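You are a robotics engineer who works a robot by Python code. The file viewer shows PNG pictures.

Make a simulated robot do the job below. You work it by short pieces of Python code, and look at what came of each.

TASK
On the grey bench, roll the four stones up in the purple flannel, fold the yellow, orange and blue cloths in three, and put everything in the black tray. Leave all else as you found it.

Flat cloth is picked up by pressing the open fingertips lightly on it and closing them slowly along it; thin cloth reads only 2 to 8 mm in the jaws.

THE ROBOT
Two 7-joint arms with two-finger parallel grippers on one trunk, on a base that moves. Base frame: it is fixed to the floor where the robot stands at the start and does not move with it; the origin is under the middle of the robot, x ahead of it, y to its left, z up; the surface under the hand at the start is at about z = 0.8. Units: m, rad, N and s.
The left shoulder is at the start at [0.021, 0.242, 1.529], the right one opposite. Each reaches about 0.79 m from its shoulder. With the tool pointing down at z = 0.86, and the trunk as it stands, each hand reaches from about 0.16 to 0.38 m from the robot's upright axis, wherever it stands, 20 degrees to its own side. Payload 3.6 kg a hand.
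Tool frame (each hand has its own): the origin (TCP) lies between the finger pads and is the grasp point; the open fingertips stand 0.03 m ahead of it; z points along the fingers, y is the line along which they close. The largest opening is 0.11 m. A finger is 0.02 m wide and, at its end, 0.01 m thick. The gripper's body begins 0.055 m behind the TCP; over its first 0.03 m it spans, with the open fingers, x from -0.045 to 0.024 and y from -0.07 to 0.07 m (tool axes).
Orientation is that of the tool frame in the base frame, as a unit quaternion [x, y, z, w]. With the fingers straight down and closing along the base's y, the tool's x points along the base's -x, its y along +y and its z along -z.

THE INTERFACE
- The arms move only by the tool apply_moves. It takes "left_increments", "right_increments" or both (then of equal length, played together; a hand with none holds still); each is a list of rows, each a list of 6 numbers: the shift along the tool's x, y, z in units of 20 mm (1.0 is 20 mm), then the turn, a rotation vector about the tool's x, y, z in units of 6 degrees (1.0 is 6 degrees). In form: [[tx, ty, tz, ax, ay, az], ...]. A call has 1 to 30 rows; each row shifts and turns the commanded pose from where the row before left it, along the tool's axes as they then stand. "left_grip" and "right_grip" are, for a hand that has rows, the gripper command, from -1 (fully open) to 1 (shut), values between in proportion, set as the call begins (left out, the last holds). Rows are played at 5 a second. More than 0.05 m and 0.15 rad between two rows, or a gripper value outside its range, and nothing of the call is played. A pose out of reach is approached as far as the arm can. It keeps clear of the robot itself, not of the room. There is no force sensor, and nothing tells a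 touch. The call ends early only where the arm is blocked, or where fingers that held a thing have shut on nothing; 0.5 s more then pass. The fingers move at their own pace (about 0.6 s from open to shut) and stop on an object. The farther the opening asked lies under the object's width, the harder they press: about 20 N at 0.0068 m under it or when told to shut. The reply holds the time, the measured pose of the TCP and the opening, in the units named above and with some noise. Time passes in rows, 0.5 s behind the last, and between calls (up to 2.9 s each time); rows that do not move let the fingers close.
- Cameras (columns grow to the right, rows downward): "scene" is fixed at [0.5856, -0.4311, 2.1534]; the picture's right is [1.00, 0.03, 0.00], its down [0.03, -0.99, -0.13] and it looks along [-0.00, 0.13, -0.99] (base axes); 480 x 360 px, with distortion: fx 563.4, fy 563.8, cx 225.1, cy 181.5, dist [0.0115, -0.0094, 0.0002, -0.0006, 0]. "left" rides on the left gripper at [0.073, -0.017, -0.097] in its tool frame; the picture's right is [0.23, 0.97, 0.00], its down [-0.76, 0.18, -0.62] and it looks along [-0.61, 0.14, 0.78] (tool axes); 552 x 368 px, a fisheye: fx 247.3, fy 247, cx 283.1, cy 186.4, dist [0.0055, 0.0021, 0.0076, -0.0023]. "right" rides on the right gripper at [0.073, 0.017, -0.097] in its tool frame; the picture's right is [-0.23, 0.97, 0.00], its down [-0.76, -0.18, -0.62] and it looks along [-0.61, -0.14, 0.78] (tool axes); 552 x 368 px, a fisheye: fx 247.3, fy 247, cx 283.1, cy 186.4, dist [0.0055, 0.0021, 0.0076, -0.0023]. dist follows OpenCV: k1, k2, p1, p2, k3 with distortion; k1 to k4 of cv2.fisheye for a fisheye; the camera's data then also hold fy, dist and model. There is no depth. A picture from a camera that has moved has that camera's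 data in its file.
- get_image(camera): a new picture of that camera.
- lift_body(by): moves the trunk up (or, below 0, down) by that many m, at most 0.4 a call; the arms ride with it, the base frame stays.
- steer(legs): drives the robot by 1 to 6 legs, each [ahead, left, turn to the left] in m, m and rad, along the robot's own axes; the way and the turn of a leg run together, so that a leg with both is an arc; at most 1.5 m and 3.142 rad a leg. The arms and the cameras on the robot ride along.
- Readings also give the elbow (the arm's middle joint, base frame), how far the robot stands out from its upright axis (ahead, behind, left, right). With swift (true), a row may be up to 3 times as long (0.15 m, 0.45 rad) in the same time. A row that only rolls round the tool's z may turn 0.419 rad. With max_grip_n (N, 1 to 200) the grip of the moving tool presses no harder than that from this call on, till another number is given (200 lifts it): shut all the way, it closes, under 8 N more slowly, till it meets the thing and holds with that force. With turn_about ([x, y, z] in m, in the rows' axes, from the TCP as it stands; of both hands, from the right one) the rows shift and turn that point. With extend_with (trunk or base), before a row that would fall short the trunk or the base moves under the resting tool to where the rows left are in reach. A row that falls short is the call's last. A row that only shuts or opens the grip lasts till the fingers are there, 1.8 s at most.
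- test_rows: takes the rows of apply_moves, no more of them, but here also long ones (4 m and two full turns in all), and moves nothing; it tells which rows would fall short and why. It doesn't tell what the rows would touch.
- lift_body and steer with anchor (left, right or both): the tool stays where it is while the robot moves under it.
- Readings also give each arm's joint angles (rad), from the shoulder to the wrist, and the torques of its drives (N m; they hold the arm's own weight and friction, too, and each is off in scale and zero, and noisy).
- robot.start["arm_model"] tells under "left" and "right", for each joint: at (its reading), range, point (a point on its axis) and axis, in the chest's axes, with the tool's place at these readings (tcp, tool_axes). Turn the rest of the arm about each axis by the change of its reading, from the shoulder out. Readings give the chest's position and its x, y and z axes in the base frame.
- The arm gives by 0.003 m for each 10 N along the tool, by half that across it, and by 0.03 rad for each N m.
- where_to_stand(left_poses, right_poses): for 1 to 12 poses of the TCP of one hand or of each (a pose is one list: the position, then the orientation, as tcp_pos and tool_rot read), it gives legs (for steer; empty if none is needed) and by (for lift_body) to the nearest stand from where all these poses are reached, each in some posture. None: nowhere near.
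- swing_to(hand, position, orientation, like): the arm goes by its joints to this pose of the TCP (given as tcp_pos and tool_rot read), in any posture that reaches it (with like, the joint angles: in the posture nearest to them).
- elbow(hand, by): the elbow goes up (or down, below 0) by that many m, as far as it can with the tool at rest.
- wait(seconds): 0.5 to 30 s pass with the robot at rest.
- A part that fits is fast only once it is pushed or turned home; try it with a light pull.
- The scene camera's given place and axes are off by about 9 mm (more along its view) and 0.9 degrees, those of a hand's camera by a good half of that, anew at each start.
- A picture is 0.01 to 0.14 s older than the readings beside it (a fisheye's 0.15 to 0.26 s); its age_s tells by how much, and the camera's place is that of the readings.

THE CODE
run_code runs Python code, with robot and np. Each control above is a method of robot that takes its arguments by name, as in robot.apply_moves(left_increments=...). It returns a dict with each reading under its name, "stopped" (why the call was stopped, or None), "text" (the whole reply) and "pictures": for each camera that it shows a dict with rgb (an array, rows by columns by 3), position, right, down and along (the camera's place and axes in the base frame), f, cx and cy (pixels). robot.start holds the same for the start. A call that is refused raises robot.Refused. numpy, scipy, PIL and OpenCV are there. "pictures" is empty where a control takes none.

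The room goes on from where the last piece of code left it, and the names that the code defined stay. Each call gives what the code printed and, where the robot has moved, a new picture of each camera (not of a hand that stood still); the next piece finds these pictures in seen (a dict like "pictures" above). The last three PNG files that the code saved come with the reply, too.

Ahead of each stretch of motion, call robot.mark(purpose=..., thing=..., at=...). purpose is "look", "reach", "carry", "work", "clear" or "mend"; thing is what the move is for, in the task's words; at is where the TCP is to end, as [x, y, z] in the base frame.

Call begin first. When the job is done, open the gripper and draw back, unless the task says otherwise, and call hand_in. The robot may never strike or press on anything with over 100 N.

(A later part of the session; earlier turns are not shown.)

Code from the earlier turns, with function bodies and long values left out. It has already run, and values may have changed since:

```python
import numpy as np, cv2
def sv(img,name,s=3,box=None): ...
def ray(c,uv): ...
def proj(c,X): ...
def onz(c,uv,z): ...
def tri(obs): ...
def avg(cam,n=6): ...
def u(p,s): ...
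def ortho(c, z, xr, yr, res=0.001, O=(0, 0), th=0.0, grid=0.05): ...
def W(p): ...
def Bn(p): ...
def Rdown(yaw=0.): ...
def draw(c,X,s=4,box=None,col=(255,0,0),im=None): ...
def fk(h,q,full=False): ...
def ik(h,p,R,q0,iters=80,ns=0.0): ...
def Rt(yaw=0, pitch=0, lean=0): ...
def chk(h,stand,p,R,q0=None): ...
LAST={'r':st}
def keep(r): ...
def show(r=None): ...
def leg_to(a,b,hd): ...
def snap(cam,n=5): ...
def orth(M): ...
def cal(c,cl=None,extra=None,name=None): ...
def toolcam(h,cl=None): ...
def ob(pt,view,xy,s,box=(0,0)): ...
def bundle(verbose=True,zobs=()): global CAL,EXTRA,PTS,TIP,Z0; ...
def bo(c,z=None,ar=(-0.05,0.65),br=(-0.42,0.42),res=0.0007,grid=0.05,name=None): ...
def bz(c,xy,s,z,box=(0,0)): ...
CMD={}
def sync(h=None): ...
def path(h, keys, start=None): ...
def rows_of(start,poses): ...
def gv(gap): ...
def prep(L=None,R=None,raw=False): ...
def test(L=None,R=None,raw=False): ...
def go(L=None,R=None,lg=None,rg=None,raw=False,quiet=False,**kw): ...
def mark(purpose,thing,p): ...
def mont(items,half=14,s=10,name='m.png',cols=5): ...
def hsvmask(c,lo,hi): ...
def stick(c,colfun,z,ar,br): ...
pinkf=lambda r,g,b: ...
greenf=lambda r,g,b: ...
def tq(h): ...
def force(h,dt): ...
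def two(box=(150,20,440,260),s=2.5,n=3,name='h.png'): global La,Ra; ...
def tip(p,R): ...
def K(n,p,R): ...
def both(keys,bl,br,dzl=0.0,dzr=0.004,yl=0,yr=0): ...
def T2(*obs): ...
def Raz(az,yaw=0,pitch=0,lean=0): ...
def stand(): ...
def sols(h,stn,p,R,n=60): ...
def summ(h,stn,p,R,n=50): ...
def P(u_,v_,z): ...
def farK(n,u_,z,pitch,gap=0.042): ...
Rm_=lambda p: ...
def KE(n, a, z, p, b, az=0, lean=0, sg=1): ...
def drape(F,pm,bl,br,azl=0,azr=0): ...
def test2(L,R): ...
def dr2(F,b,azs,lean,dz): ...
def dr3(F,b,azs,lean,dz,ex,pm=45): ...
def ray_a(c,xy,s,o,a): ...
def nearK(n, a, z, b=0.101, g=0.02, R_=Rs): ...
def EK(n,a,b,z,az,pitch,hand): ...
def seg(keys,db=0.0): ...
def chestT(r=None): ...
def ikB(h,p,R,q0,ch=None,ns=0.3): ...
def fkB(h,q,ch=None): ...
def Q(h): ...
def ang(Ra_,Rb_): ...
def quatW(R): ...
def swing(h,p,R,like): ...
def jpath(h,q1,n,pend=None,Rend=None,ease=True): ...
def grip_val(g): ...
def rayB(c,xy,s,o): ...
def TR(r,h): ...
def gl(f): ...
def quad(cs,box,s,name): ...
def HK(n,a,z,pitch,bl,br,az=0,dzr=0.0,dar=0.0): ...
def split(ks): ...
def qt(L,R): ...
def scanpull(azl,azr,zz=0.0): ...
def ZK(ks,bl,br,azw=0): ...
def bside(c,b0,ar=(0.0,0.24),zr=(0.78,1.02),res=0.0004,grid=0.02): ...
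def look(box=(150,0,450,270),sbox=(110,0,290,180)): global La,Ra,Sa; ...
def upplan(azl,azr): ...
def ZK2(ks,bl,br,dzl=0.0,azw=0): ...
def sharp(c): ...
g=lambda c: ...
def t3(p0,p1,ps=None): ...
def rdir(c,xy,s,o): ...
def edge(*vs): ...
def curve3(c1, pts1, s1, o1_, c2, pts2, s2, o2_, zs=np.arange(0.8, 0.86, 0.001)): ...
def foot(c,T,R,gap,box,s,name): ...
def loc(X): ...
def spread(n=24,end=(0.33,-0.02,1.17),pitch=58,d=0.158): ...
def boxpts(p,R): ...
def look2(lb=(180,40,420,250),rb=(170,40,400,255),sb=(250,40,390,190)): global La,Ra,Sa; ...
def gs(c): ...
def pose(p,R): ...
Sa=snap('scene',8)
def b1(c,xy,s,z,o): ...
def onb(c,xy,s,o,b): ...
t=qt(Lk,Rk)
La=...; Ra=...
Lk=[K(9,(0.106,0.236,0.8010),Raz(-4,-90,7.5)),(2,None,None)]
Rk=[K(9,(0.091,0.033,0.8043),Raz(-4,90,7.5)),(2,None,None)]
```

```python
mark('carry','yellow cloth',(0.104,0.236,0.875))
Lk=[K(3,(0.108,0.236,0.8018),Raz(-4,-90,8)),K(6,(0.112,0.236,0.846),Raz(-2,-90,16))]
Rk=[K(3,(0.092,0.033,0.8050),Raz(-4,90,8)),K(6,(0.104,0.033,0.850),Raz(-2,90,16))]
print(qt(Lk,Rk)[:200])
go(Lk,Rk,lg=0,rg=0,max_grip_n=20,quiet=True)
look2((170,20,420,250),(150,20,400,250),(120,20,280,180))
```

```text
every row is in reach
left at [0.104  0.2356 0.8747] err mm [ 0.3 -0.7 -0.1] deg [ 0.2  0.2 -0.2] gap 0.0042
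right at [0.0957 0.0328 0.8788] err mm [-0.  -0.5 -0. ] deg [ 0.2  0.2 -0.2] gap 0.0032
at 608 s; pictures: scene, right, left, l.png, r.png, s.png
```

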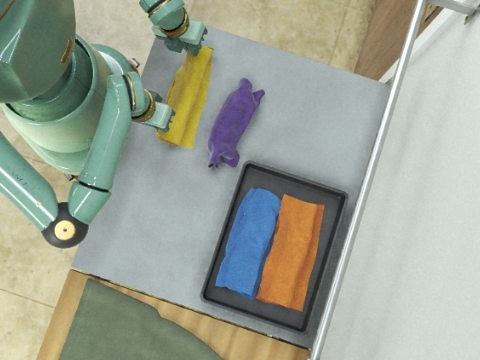

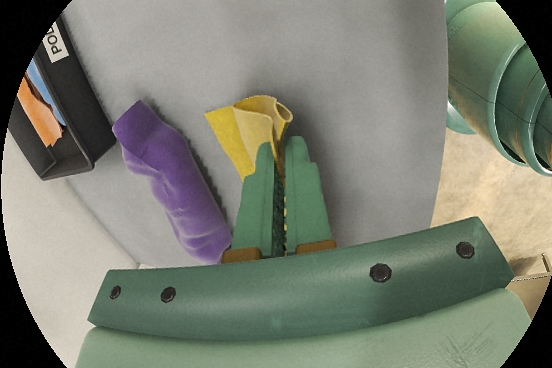

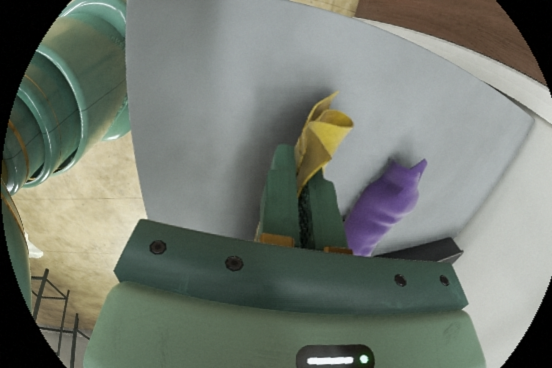

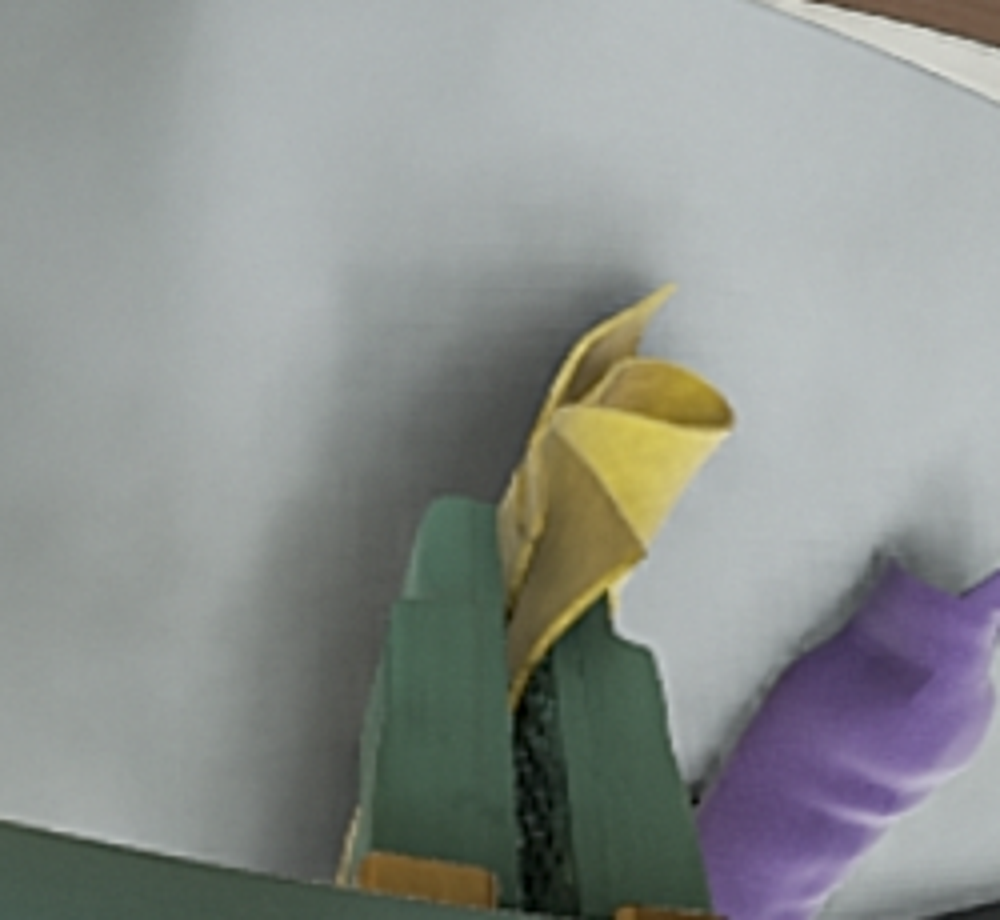

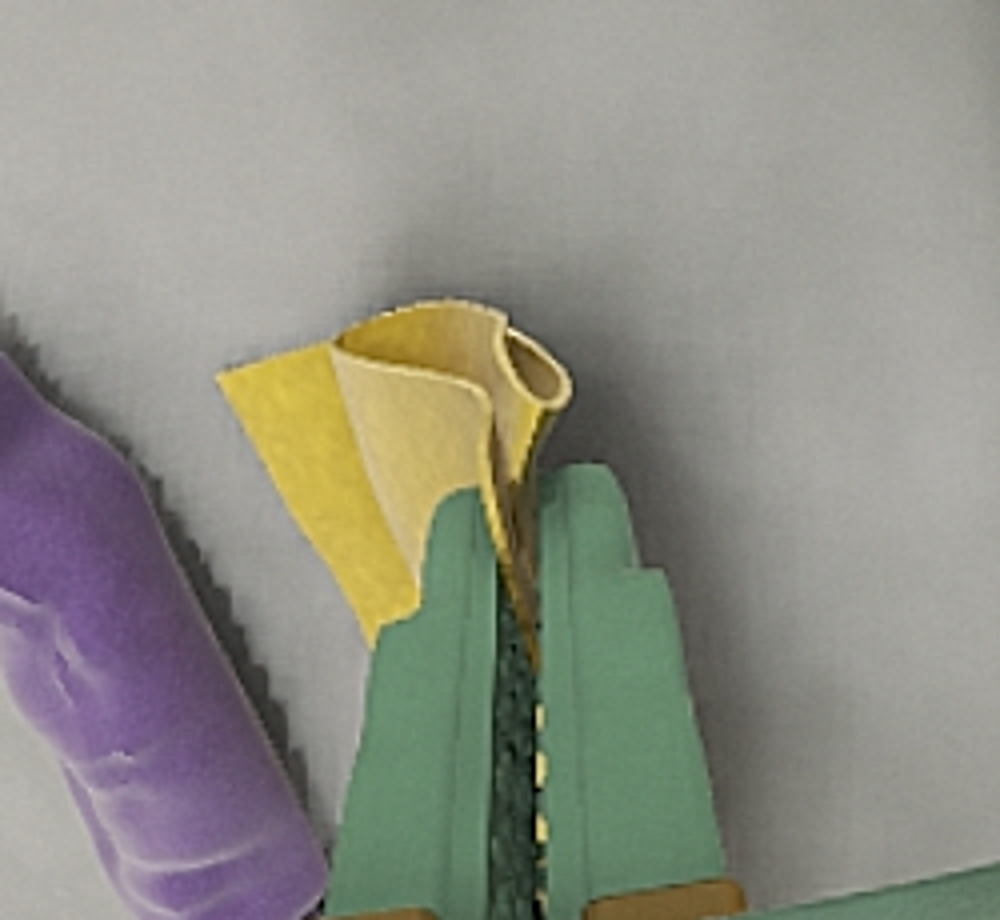

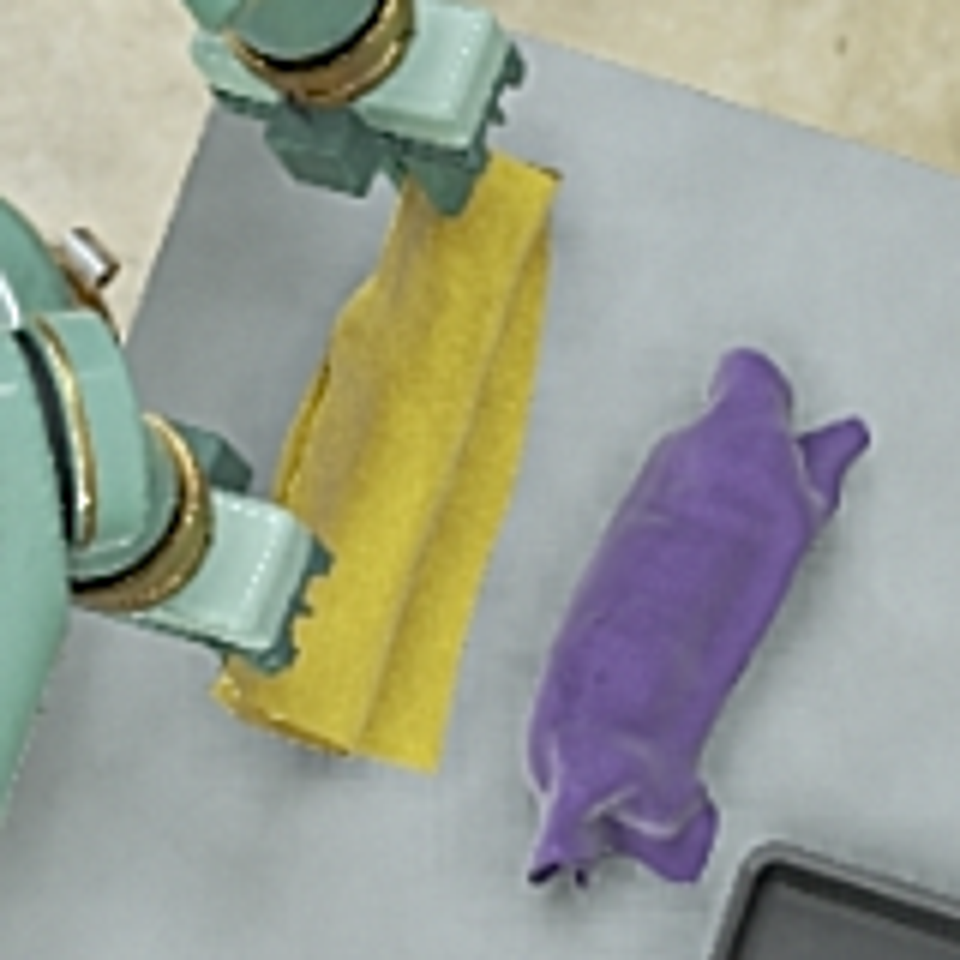

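```python
mark('carry','yellow cloth',(0.38,-0.05,0.995))
Lk=[K(5,(0.135,0.237,0.915),Raz(0,-90,26)),K(3,(0.180,0.237,0.962),Raz(0,-90,34)),K(4,(0.270,0.237,0.968),Raz(0,-90,38))]
Rk=[K(5,(0.132,0.034,0.925),Raz(0,90,26)),K(3,(0.180,0.034,0.974),Raz(0,90,34)),K(4,(0.270,0.034,0.980),Raz(0,90,38))]
t=qt(Lk,Rk); print(t[:400])
if 'every row' in t:
    go(Lk,Rk,quiet=True)
    r=LAST['r']
    if r['left_finger_gap']>0.0028 and r['right_finger_gap']>0.0028:
        r=keep(robot.steer(legs=[leg_to(-0.210,-0.150,0)])); sync(); show()
    look2((170,20,450,270),(120,20,400,270),(200,130,380,350))
```

```text
every row is in reach
left at [0.2518 0.2359 0.992 ] err mm [ 0.2 -1.1  0.4] deg [ 0.3 -0.   0. ] gap 0.0042
right at [0.2523 0.0331 1.0042] err mm [ 0.8 -0.9  0.6] deg [ 0.1 -0.2 -0. ] gap 0.0032
left B [ 0.3807 -0.0525  0.9914] z [ 0.616  0.    -0.788] y [ 0.788 -0.005  0.616] gap 0.0042 q [1.31, 0.38, -0.99, 1.86, 1.38, -2.21, 0.26] elb [0.16 0.19 1.02]
right B [ 0.38   -0.2557  1.0037] z [ 0.617 -0.001 -0.787] y [-0.787  0.004 -0.617] gap 0.0032 q [1.46, 0.48, -1.13, 1.88, 1.45, -2.09, 0.29] elb [ 0.16 -0.51  1.06]
t 613.5 base [-0.209 -0.148] -0.2 chest z 1.1384 out [0.61, 0.32, 0.4, 0.43] stopped None
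at 613 s; pictures: scene, right, left, l.png, r.png, s.png
```

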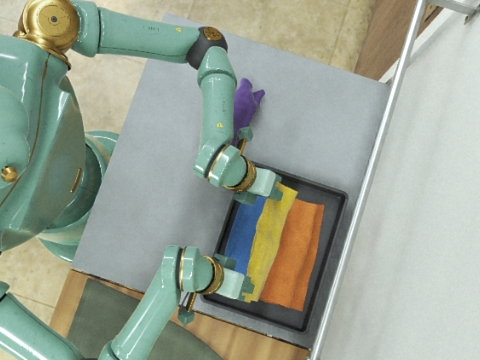

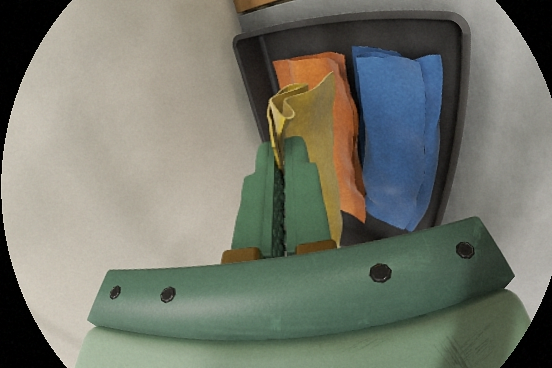

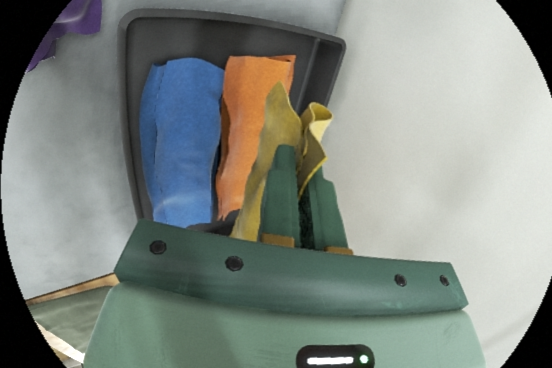

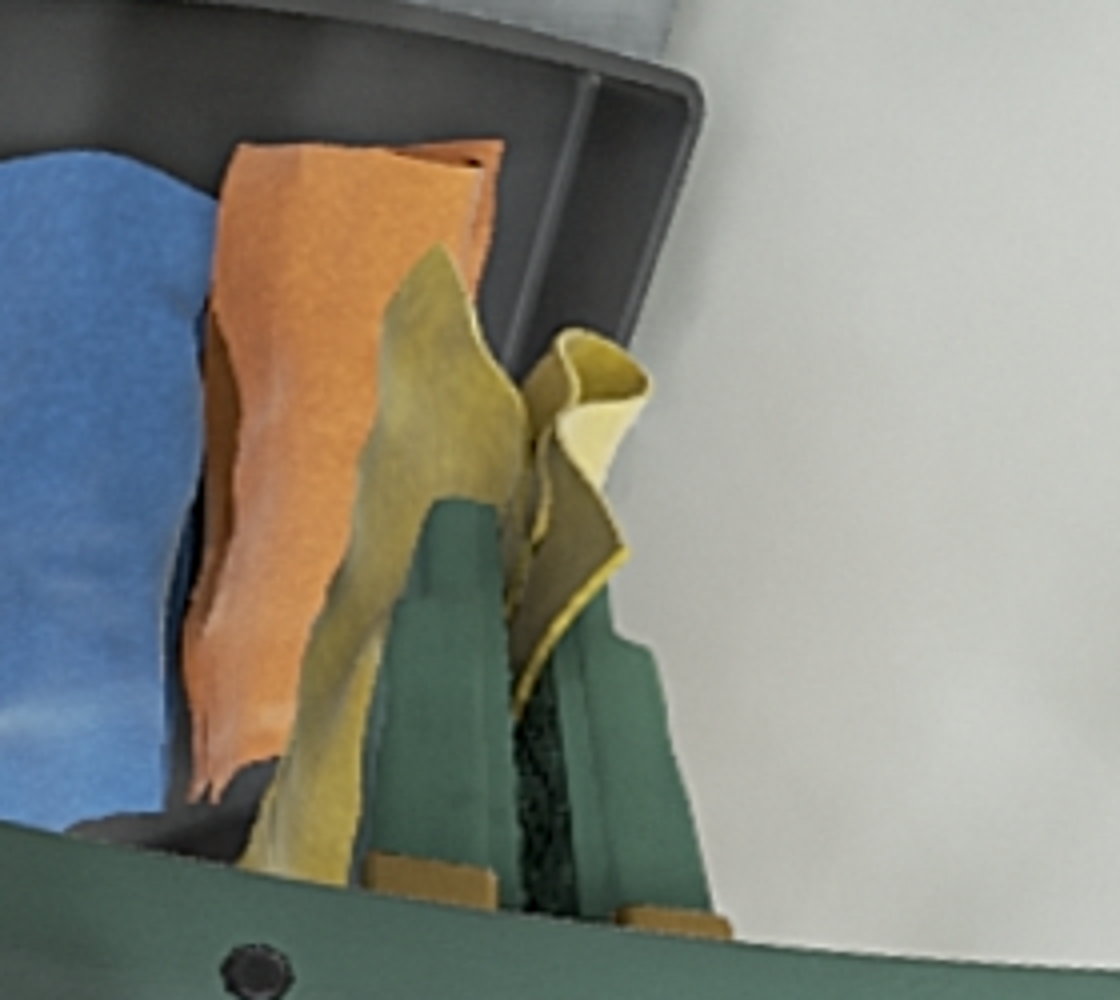

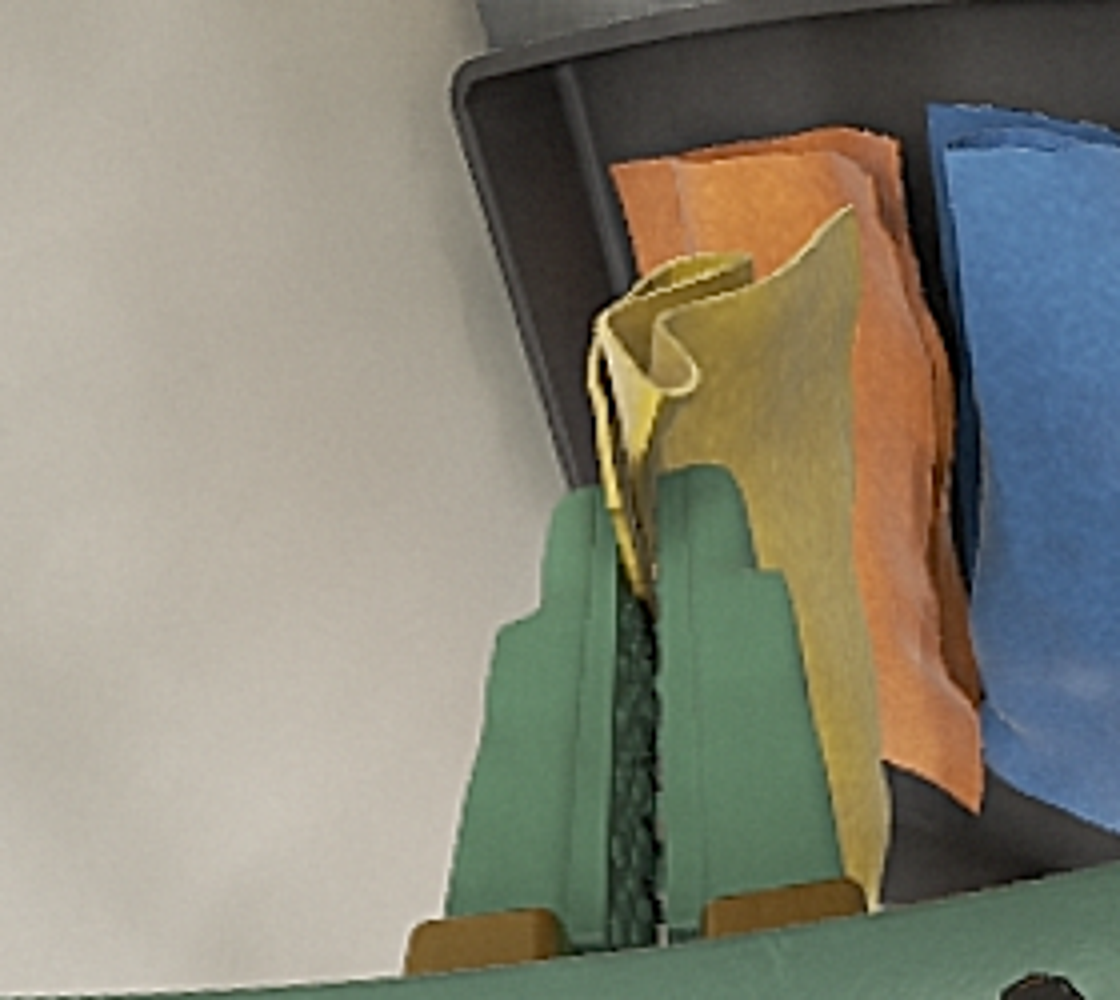

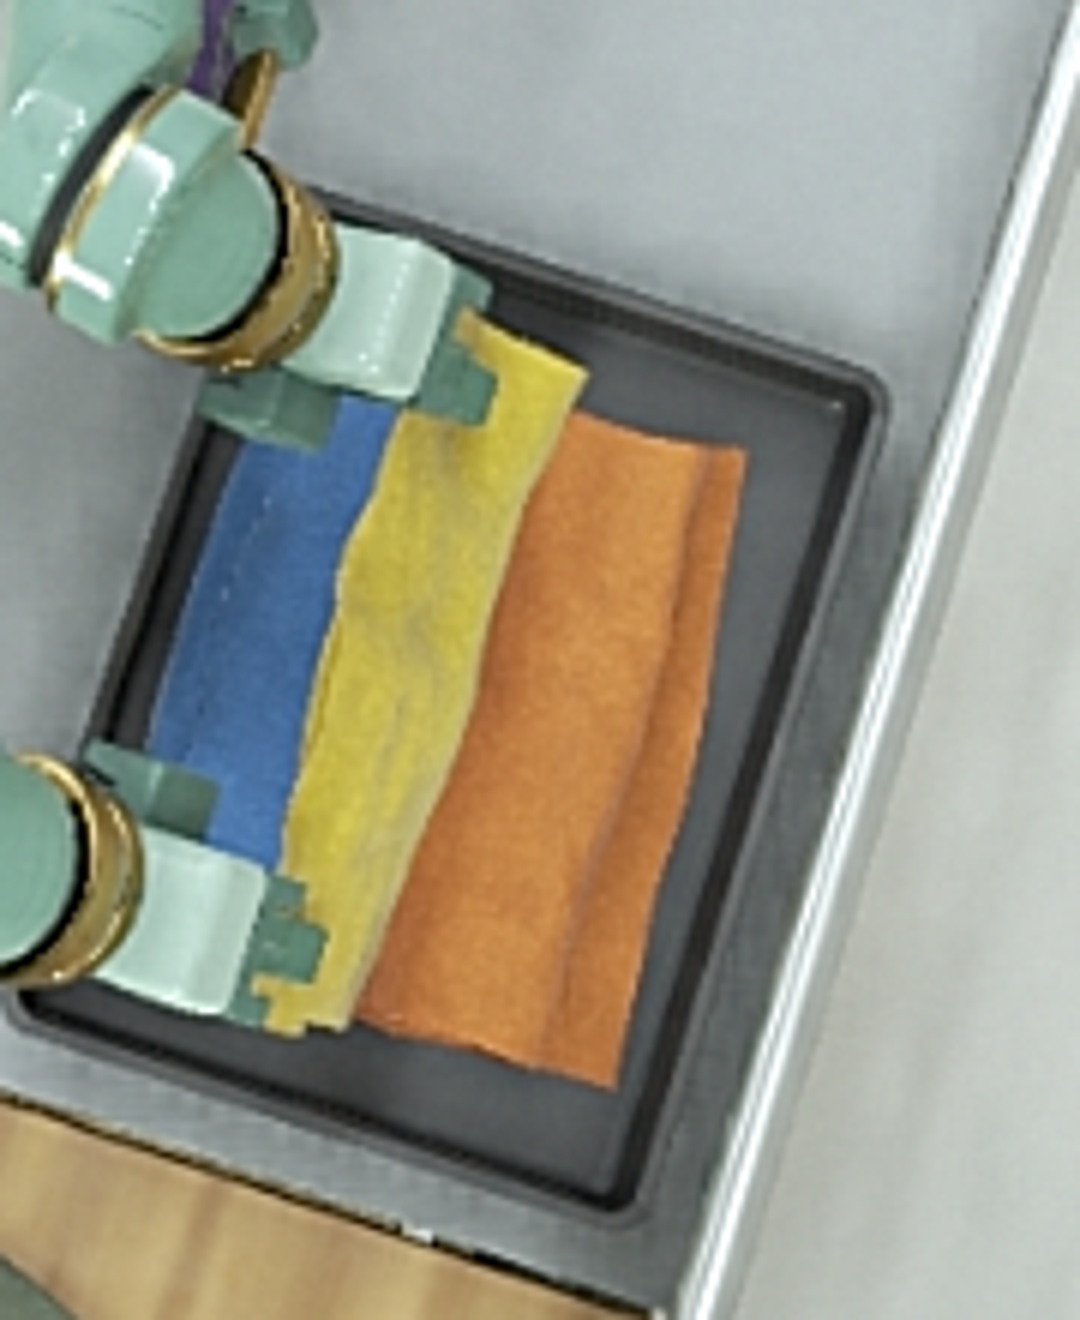

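```python
for b in (-0.018,-0.024,-0.030): print('L',onb(La,(438,245),4,(170,20),b))
for b in (-0.270,-0.276,-0.282): print('R',onb(Ra,(850,208),4,(120,20),b))
for xy in [(385,320),(355,520),(305,660),(245,860)]: print('Lr',[b1(La,xy,4,z,(170,20)).round(3).tolist() for z in (0.87,0.885,0.90)])
for xy in [(855,330),(855,550),(875,700),(888,840)]: print('Rr',[b1(Ra,xy,4,z,(120,20)).round(3).tolist() for z in (0.87,0.885,0.90)])
print(T2((La,(650,385),4,(170,20)),(Sa,(588,372),6,(200,130))))
print(CMD['left'][0]+0.03*CMD['left'][1][:,2],CMD['right'][0]+0.03*CMD['right'][1][:,2])
```

```text
L [ 0.4091 -0.018   0.9231]
L [ 0.4248 -0.024   0.9043]
L [ 0.4405 -0.03    0.8855]
R [ 0.4269 -0.27    0.8657]
R [ 0.4135 -0.276   0.8887]
R [ 0.4    -0.282   0.9118]
Lr [[0.443, -0.055, 0.87], [0.431, -0.048, 0.885], [0.419, -0.042, 0.9]]
Lr [[0.446, -0.114, 0.87], [0.435, -0.103, 0.885], [0.423, -0.092, 0.9]]
Lr [[0.438, -0.162, 0.87], [0.427, -0.147, 0.885], [0.416, -0.132, 0.9]]
Lr [[0.426, -0.25, 0.87], [0.416, -0.228, 0.885], [0.406, -0.205, 0.9]]
Rr [[0.428, -0.241, 0.87], [0.419, -0.247, 0.885], [0.41, -0.253, 0.9]]
Rr [[0.438, -0.176, 0.87], [0.429, -0.187, 0.885], [0.419, -0.198, 0.9]]
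Rr [[0.438, -0.121, 0.87], [0.429, -0.136, 0.885], [0.419, -0.152, 0.9]]
Rr [[0.44, -0.054, 0.87], [0.43, -0.075, 0.885], [0.42, -0.095, 0.9]]
(array([ 0.439 , -0.0298,  0.955 ]), [0.0025, 0.0025])
[ 0.3992 -0.0525  0.9678] [ 0.3985 -0.2557  0.9801]
at 613 s; pictures: none, as the robot has not moved
```

```python
mark('carry','yellow cloth',(0.47,-0.049,0.87))
Lk=[K(4,(0.480,-0.050,0.945),Raz(0,-90,42)),K(4,(0.514,-0.049,0.900),Raz(0,-90,43)),K(3,(0.516,-0.049,0.876),Raz(0,-90,43)),K(3,(0.503,-0.049,0.862),Raz(0,-90,42)),K(3,(0.488,-0.049,0.846),Raz(0,-90,41))]
Rk=[K(4,(0.486,-0.252,0.966),Raz(0,90,42)),K(4,(0.526,-0.250,0.928),Raz(0,90,44)),K(3,(0.530,-0.2495,0.906),Raz(0,90,44)),K(3,(0.508,-0.250,0.890),Raz(0,90,43)),K(3,(0.480,-0.251,0.867),Raz(0,90,41))]
t=qt(Lk,Rk); print(t[:400])
if 'every row' in t:
    go(Lk,Rk,quiet=True)
    look2((170,20,450,270),(120,20,400,270),(200,130,380,350))
```

```text
every row is in reach
left at [ 0.4676 -0.0487  0.8688] err mm [-0.7  0.3  0.2] deg [-0.1 -0.4 -0. ] gap 0.0042
right at [ 0.4594 -0.2506  0.8902] err mm [-0.9  0.4  0.6] deg [-0.2 -0.   0.1] gap 0.0032
at 617 s; pictures: scene, right, left, l.png, r.png, s.png
```

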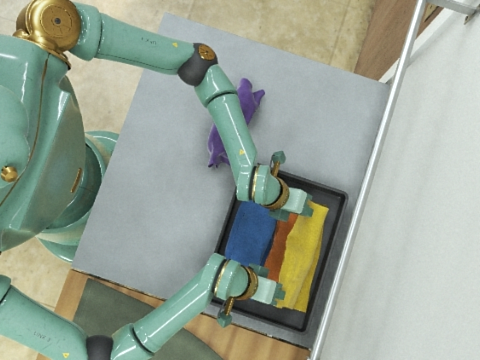

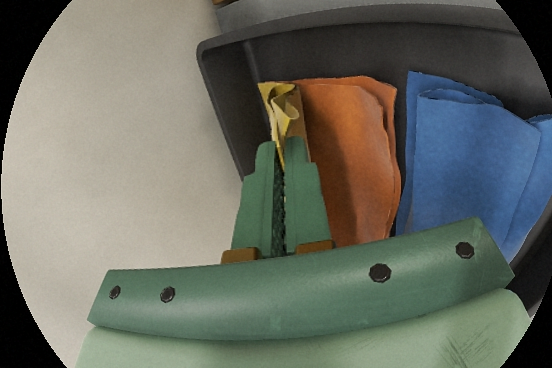

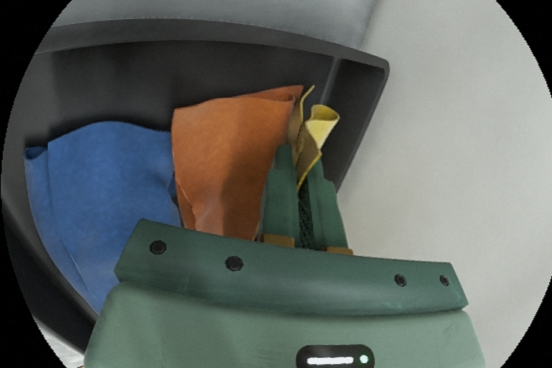

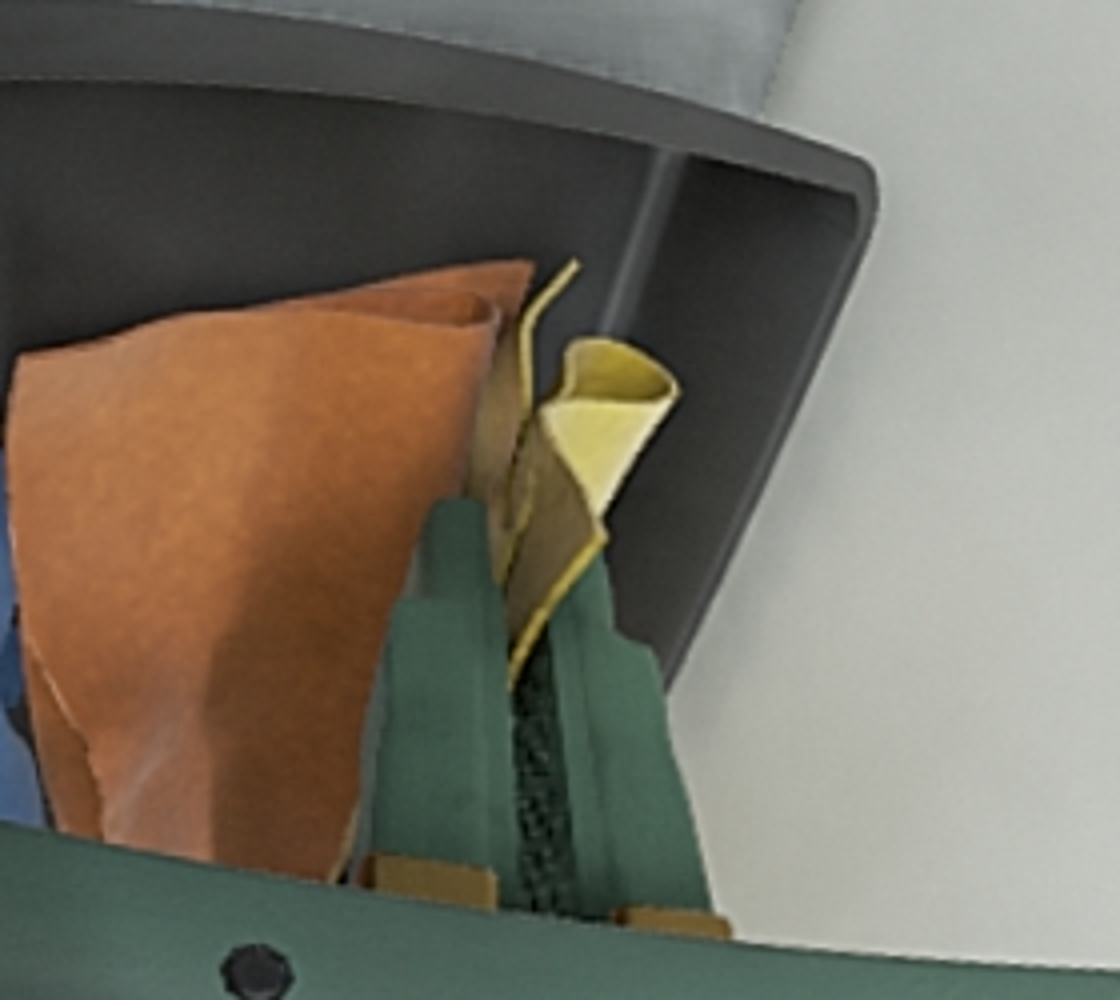

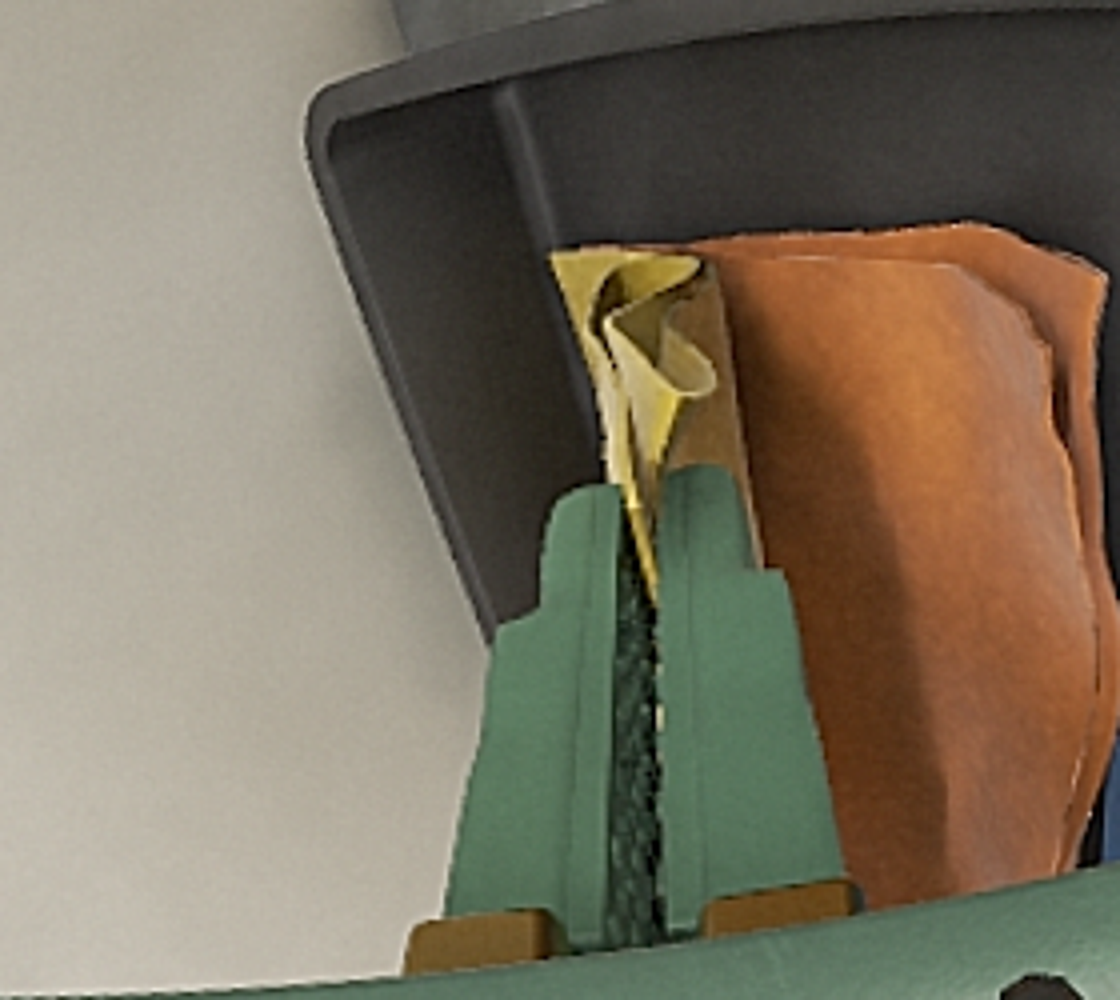

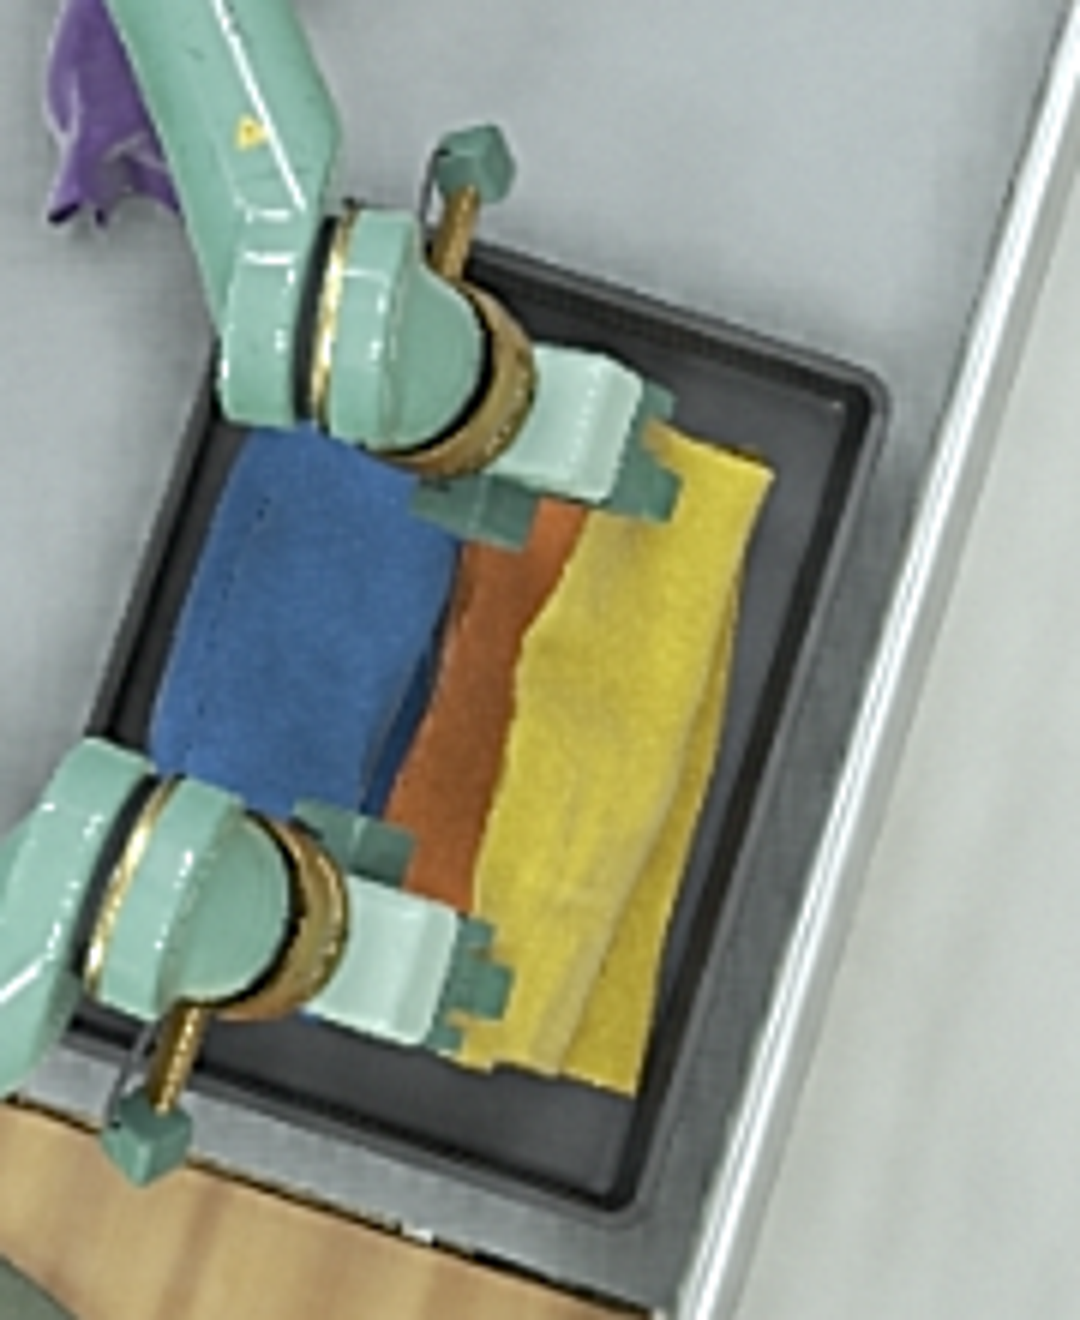

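```python
mark('carry','yellow cloth',(0.455,-0.049,0.846))
Lk=[K(5,(0.474,-0.049,0.823),Raz(0,-90,40))]
Rk=[K(5,(0.453,-0.2515,0.836),Raz(0,90,40))]
go(Lk,Rk,quiet=True)
look2((170,20,450,270),(120,20,400,270),(200,130,380,350))
```

```text
left at [ 0.4544 -0.0483  0.846 ] err mm [-0.4  0.7  0. ] deg [ 0.2 -0.  -0. ] gap 0.0042
right at [ 0.4332 -0.251   0.8591] err mm [-0.5  0.5  0.1] deg [-0.1 -0.   0.1] gap 0.0032
at 618 s; pictures: scene, right, left, l.png, r.png, s.png
```

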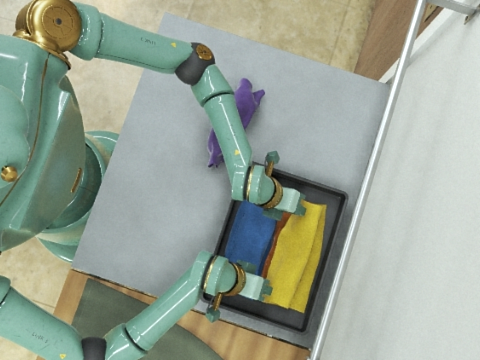

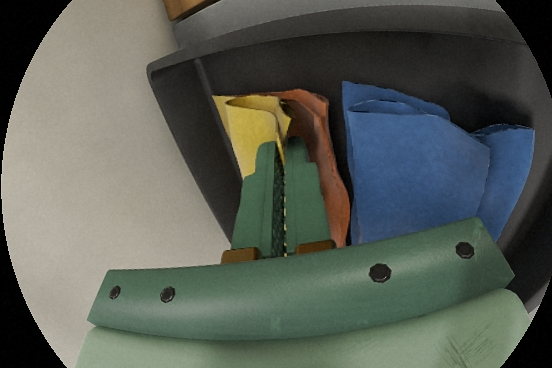

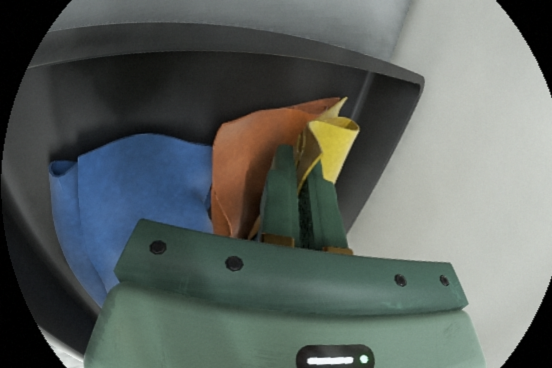

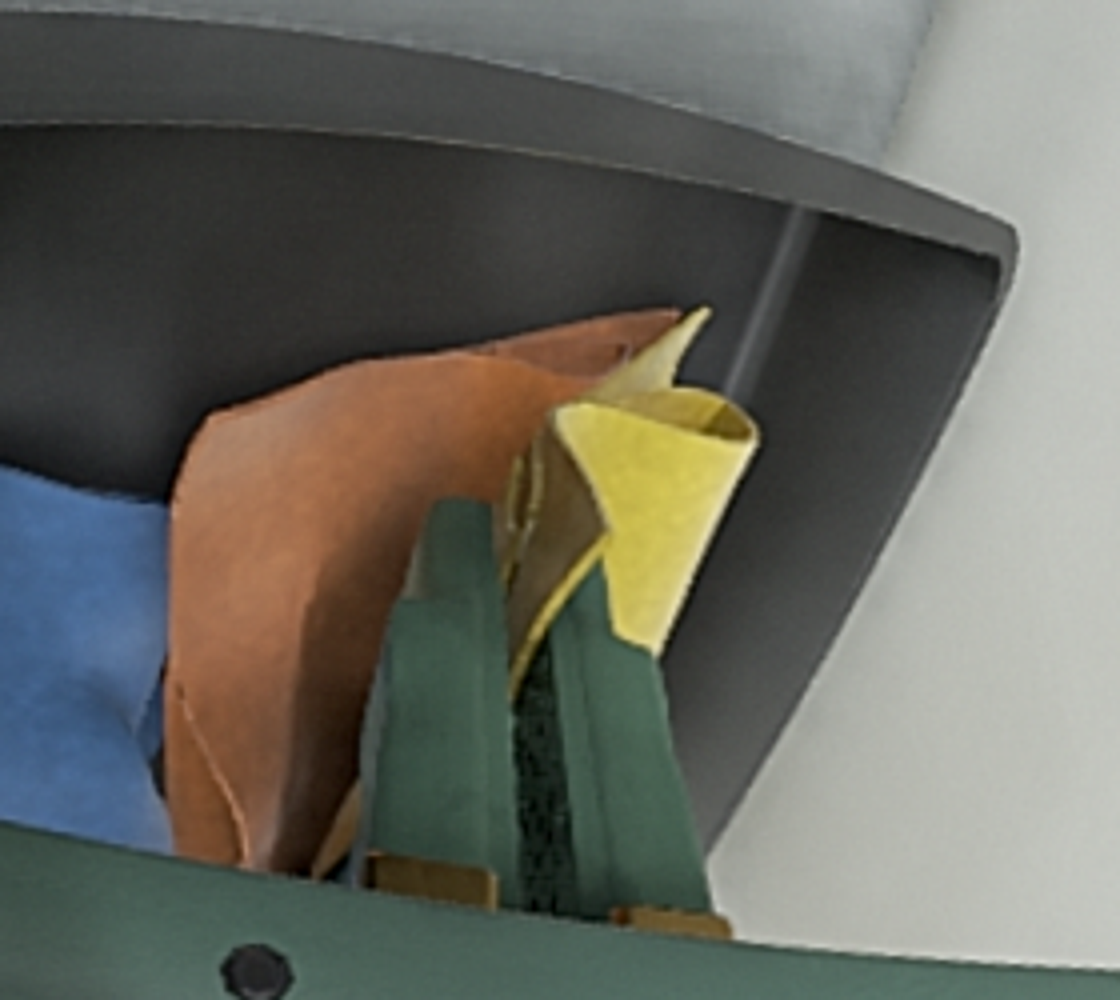

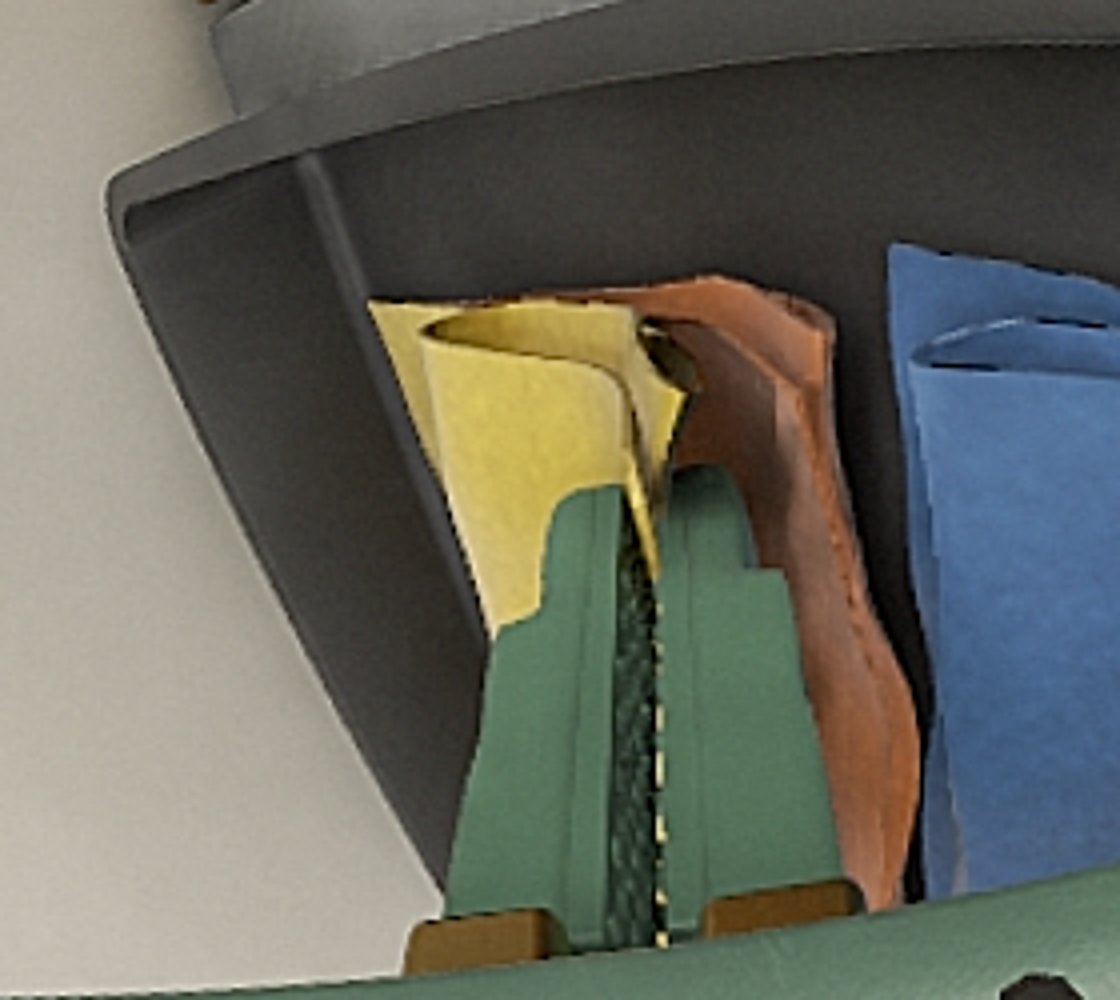

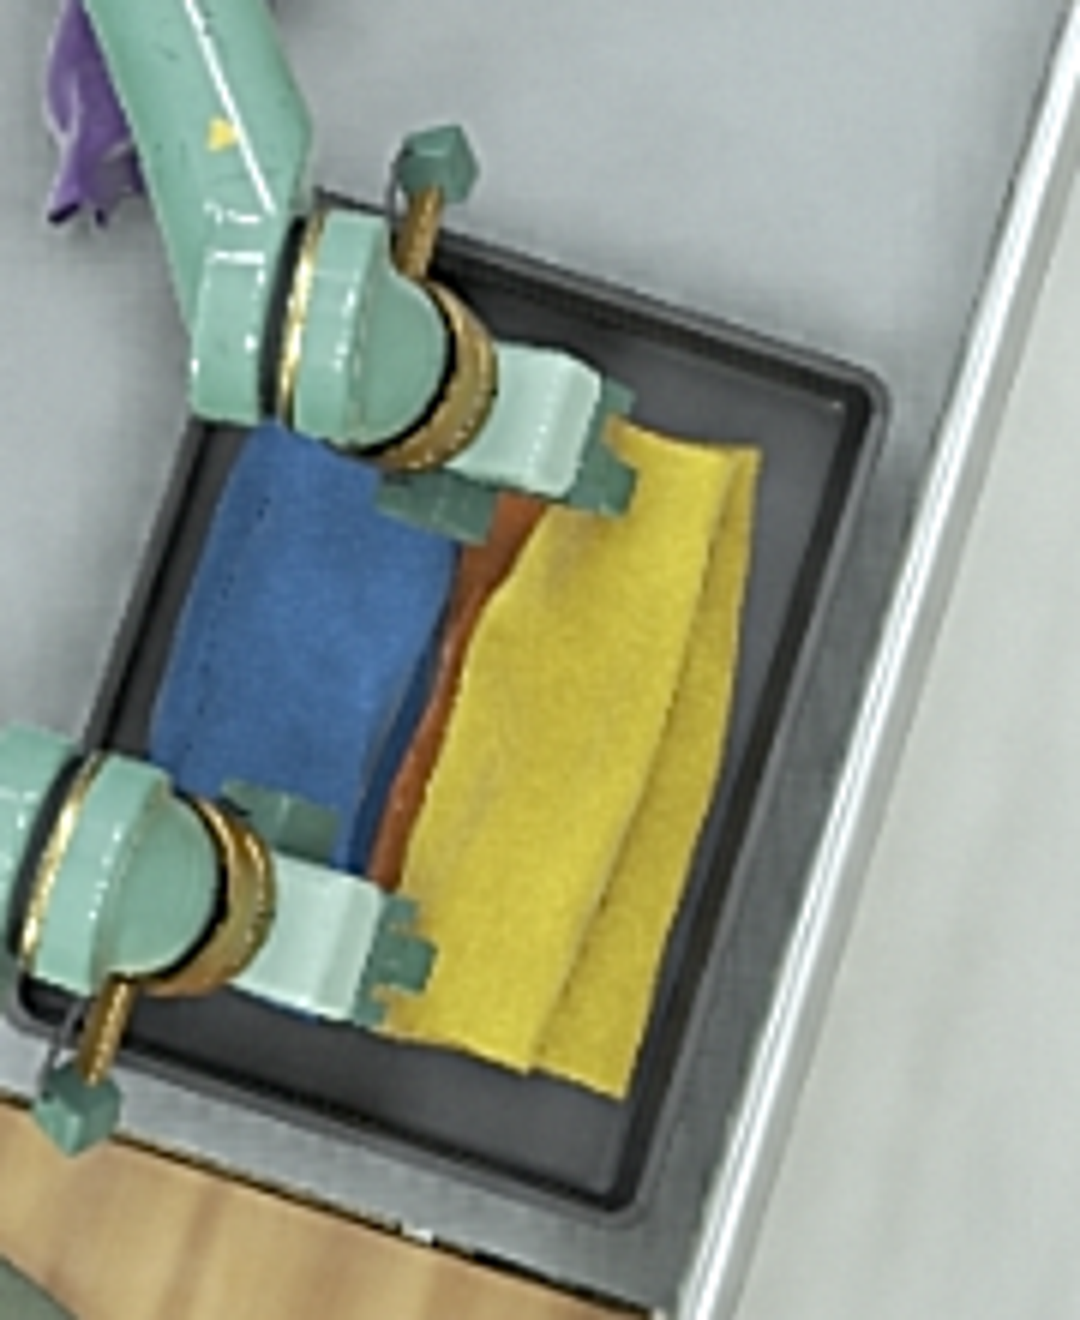

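```python
mark('clear','yellow cloth',(0.40,-0.049,0.895))
Lk=[K(2,(0.472,-0.049,0.828),Raz(0,-90,40)),K(4,(0.440,-0.049,0.844),Raz(0,-90,38)),K(3,(0.412,-0.049,0.868),Raz(0,-90,28))]
Rk=[K(2,(0.452,-0.2515,0.840),Raz(0,90,40)),K(4,(0.430,-0.2515,0.852),Raz(0,90,38)),K(3,(0.412,-0.2515,0.872),Raz(0,90,28))]
print(qt(Lk,Rk)[:200])
go(Lk,Rk,lg=0.018,rg=0.018,quiet=True)
look2((170,20,450,270),(120,20,400,270),(200,130,380,350))
```

```text
every row is in reach
left at [ 0.3974 -0.0488  0.8952] err mm [-0.5  0.2  0.7] deg [-0.2 -0.2 -0.1] gap 0.0181
right at [ 0.3974 -0.2505  0.8994] err mm [-0.5  1.   0.9] deg [-0.   0.1  0.3] gap 0.0182
at 621 s; pictures: scene, right, left, l.png, r.png, s.png
```

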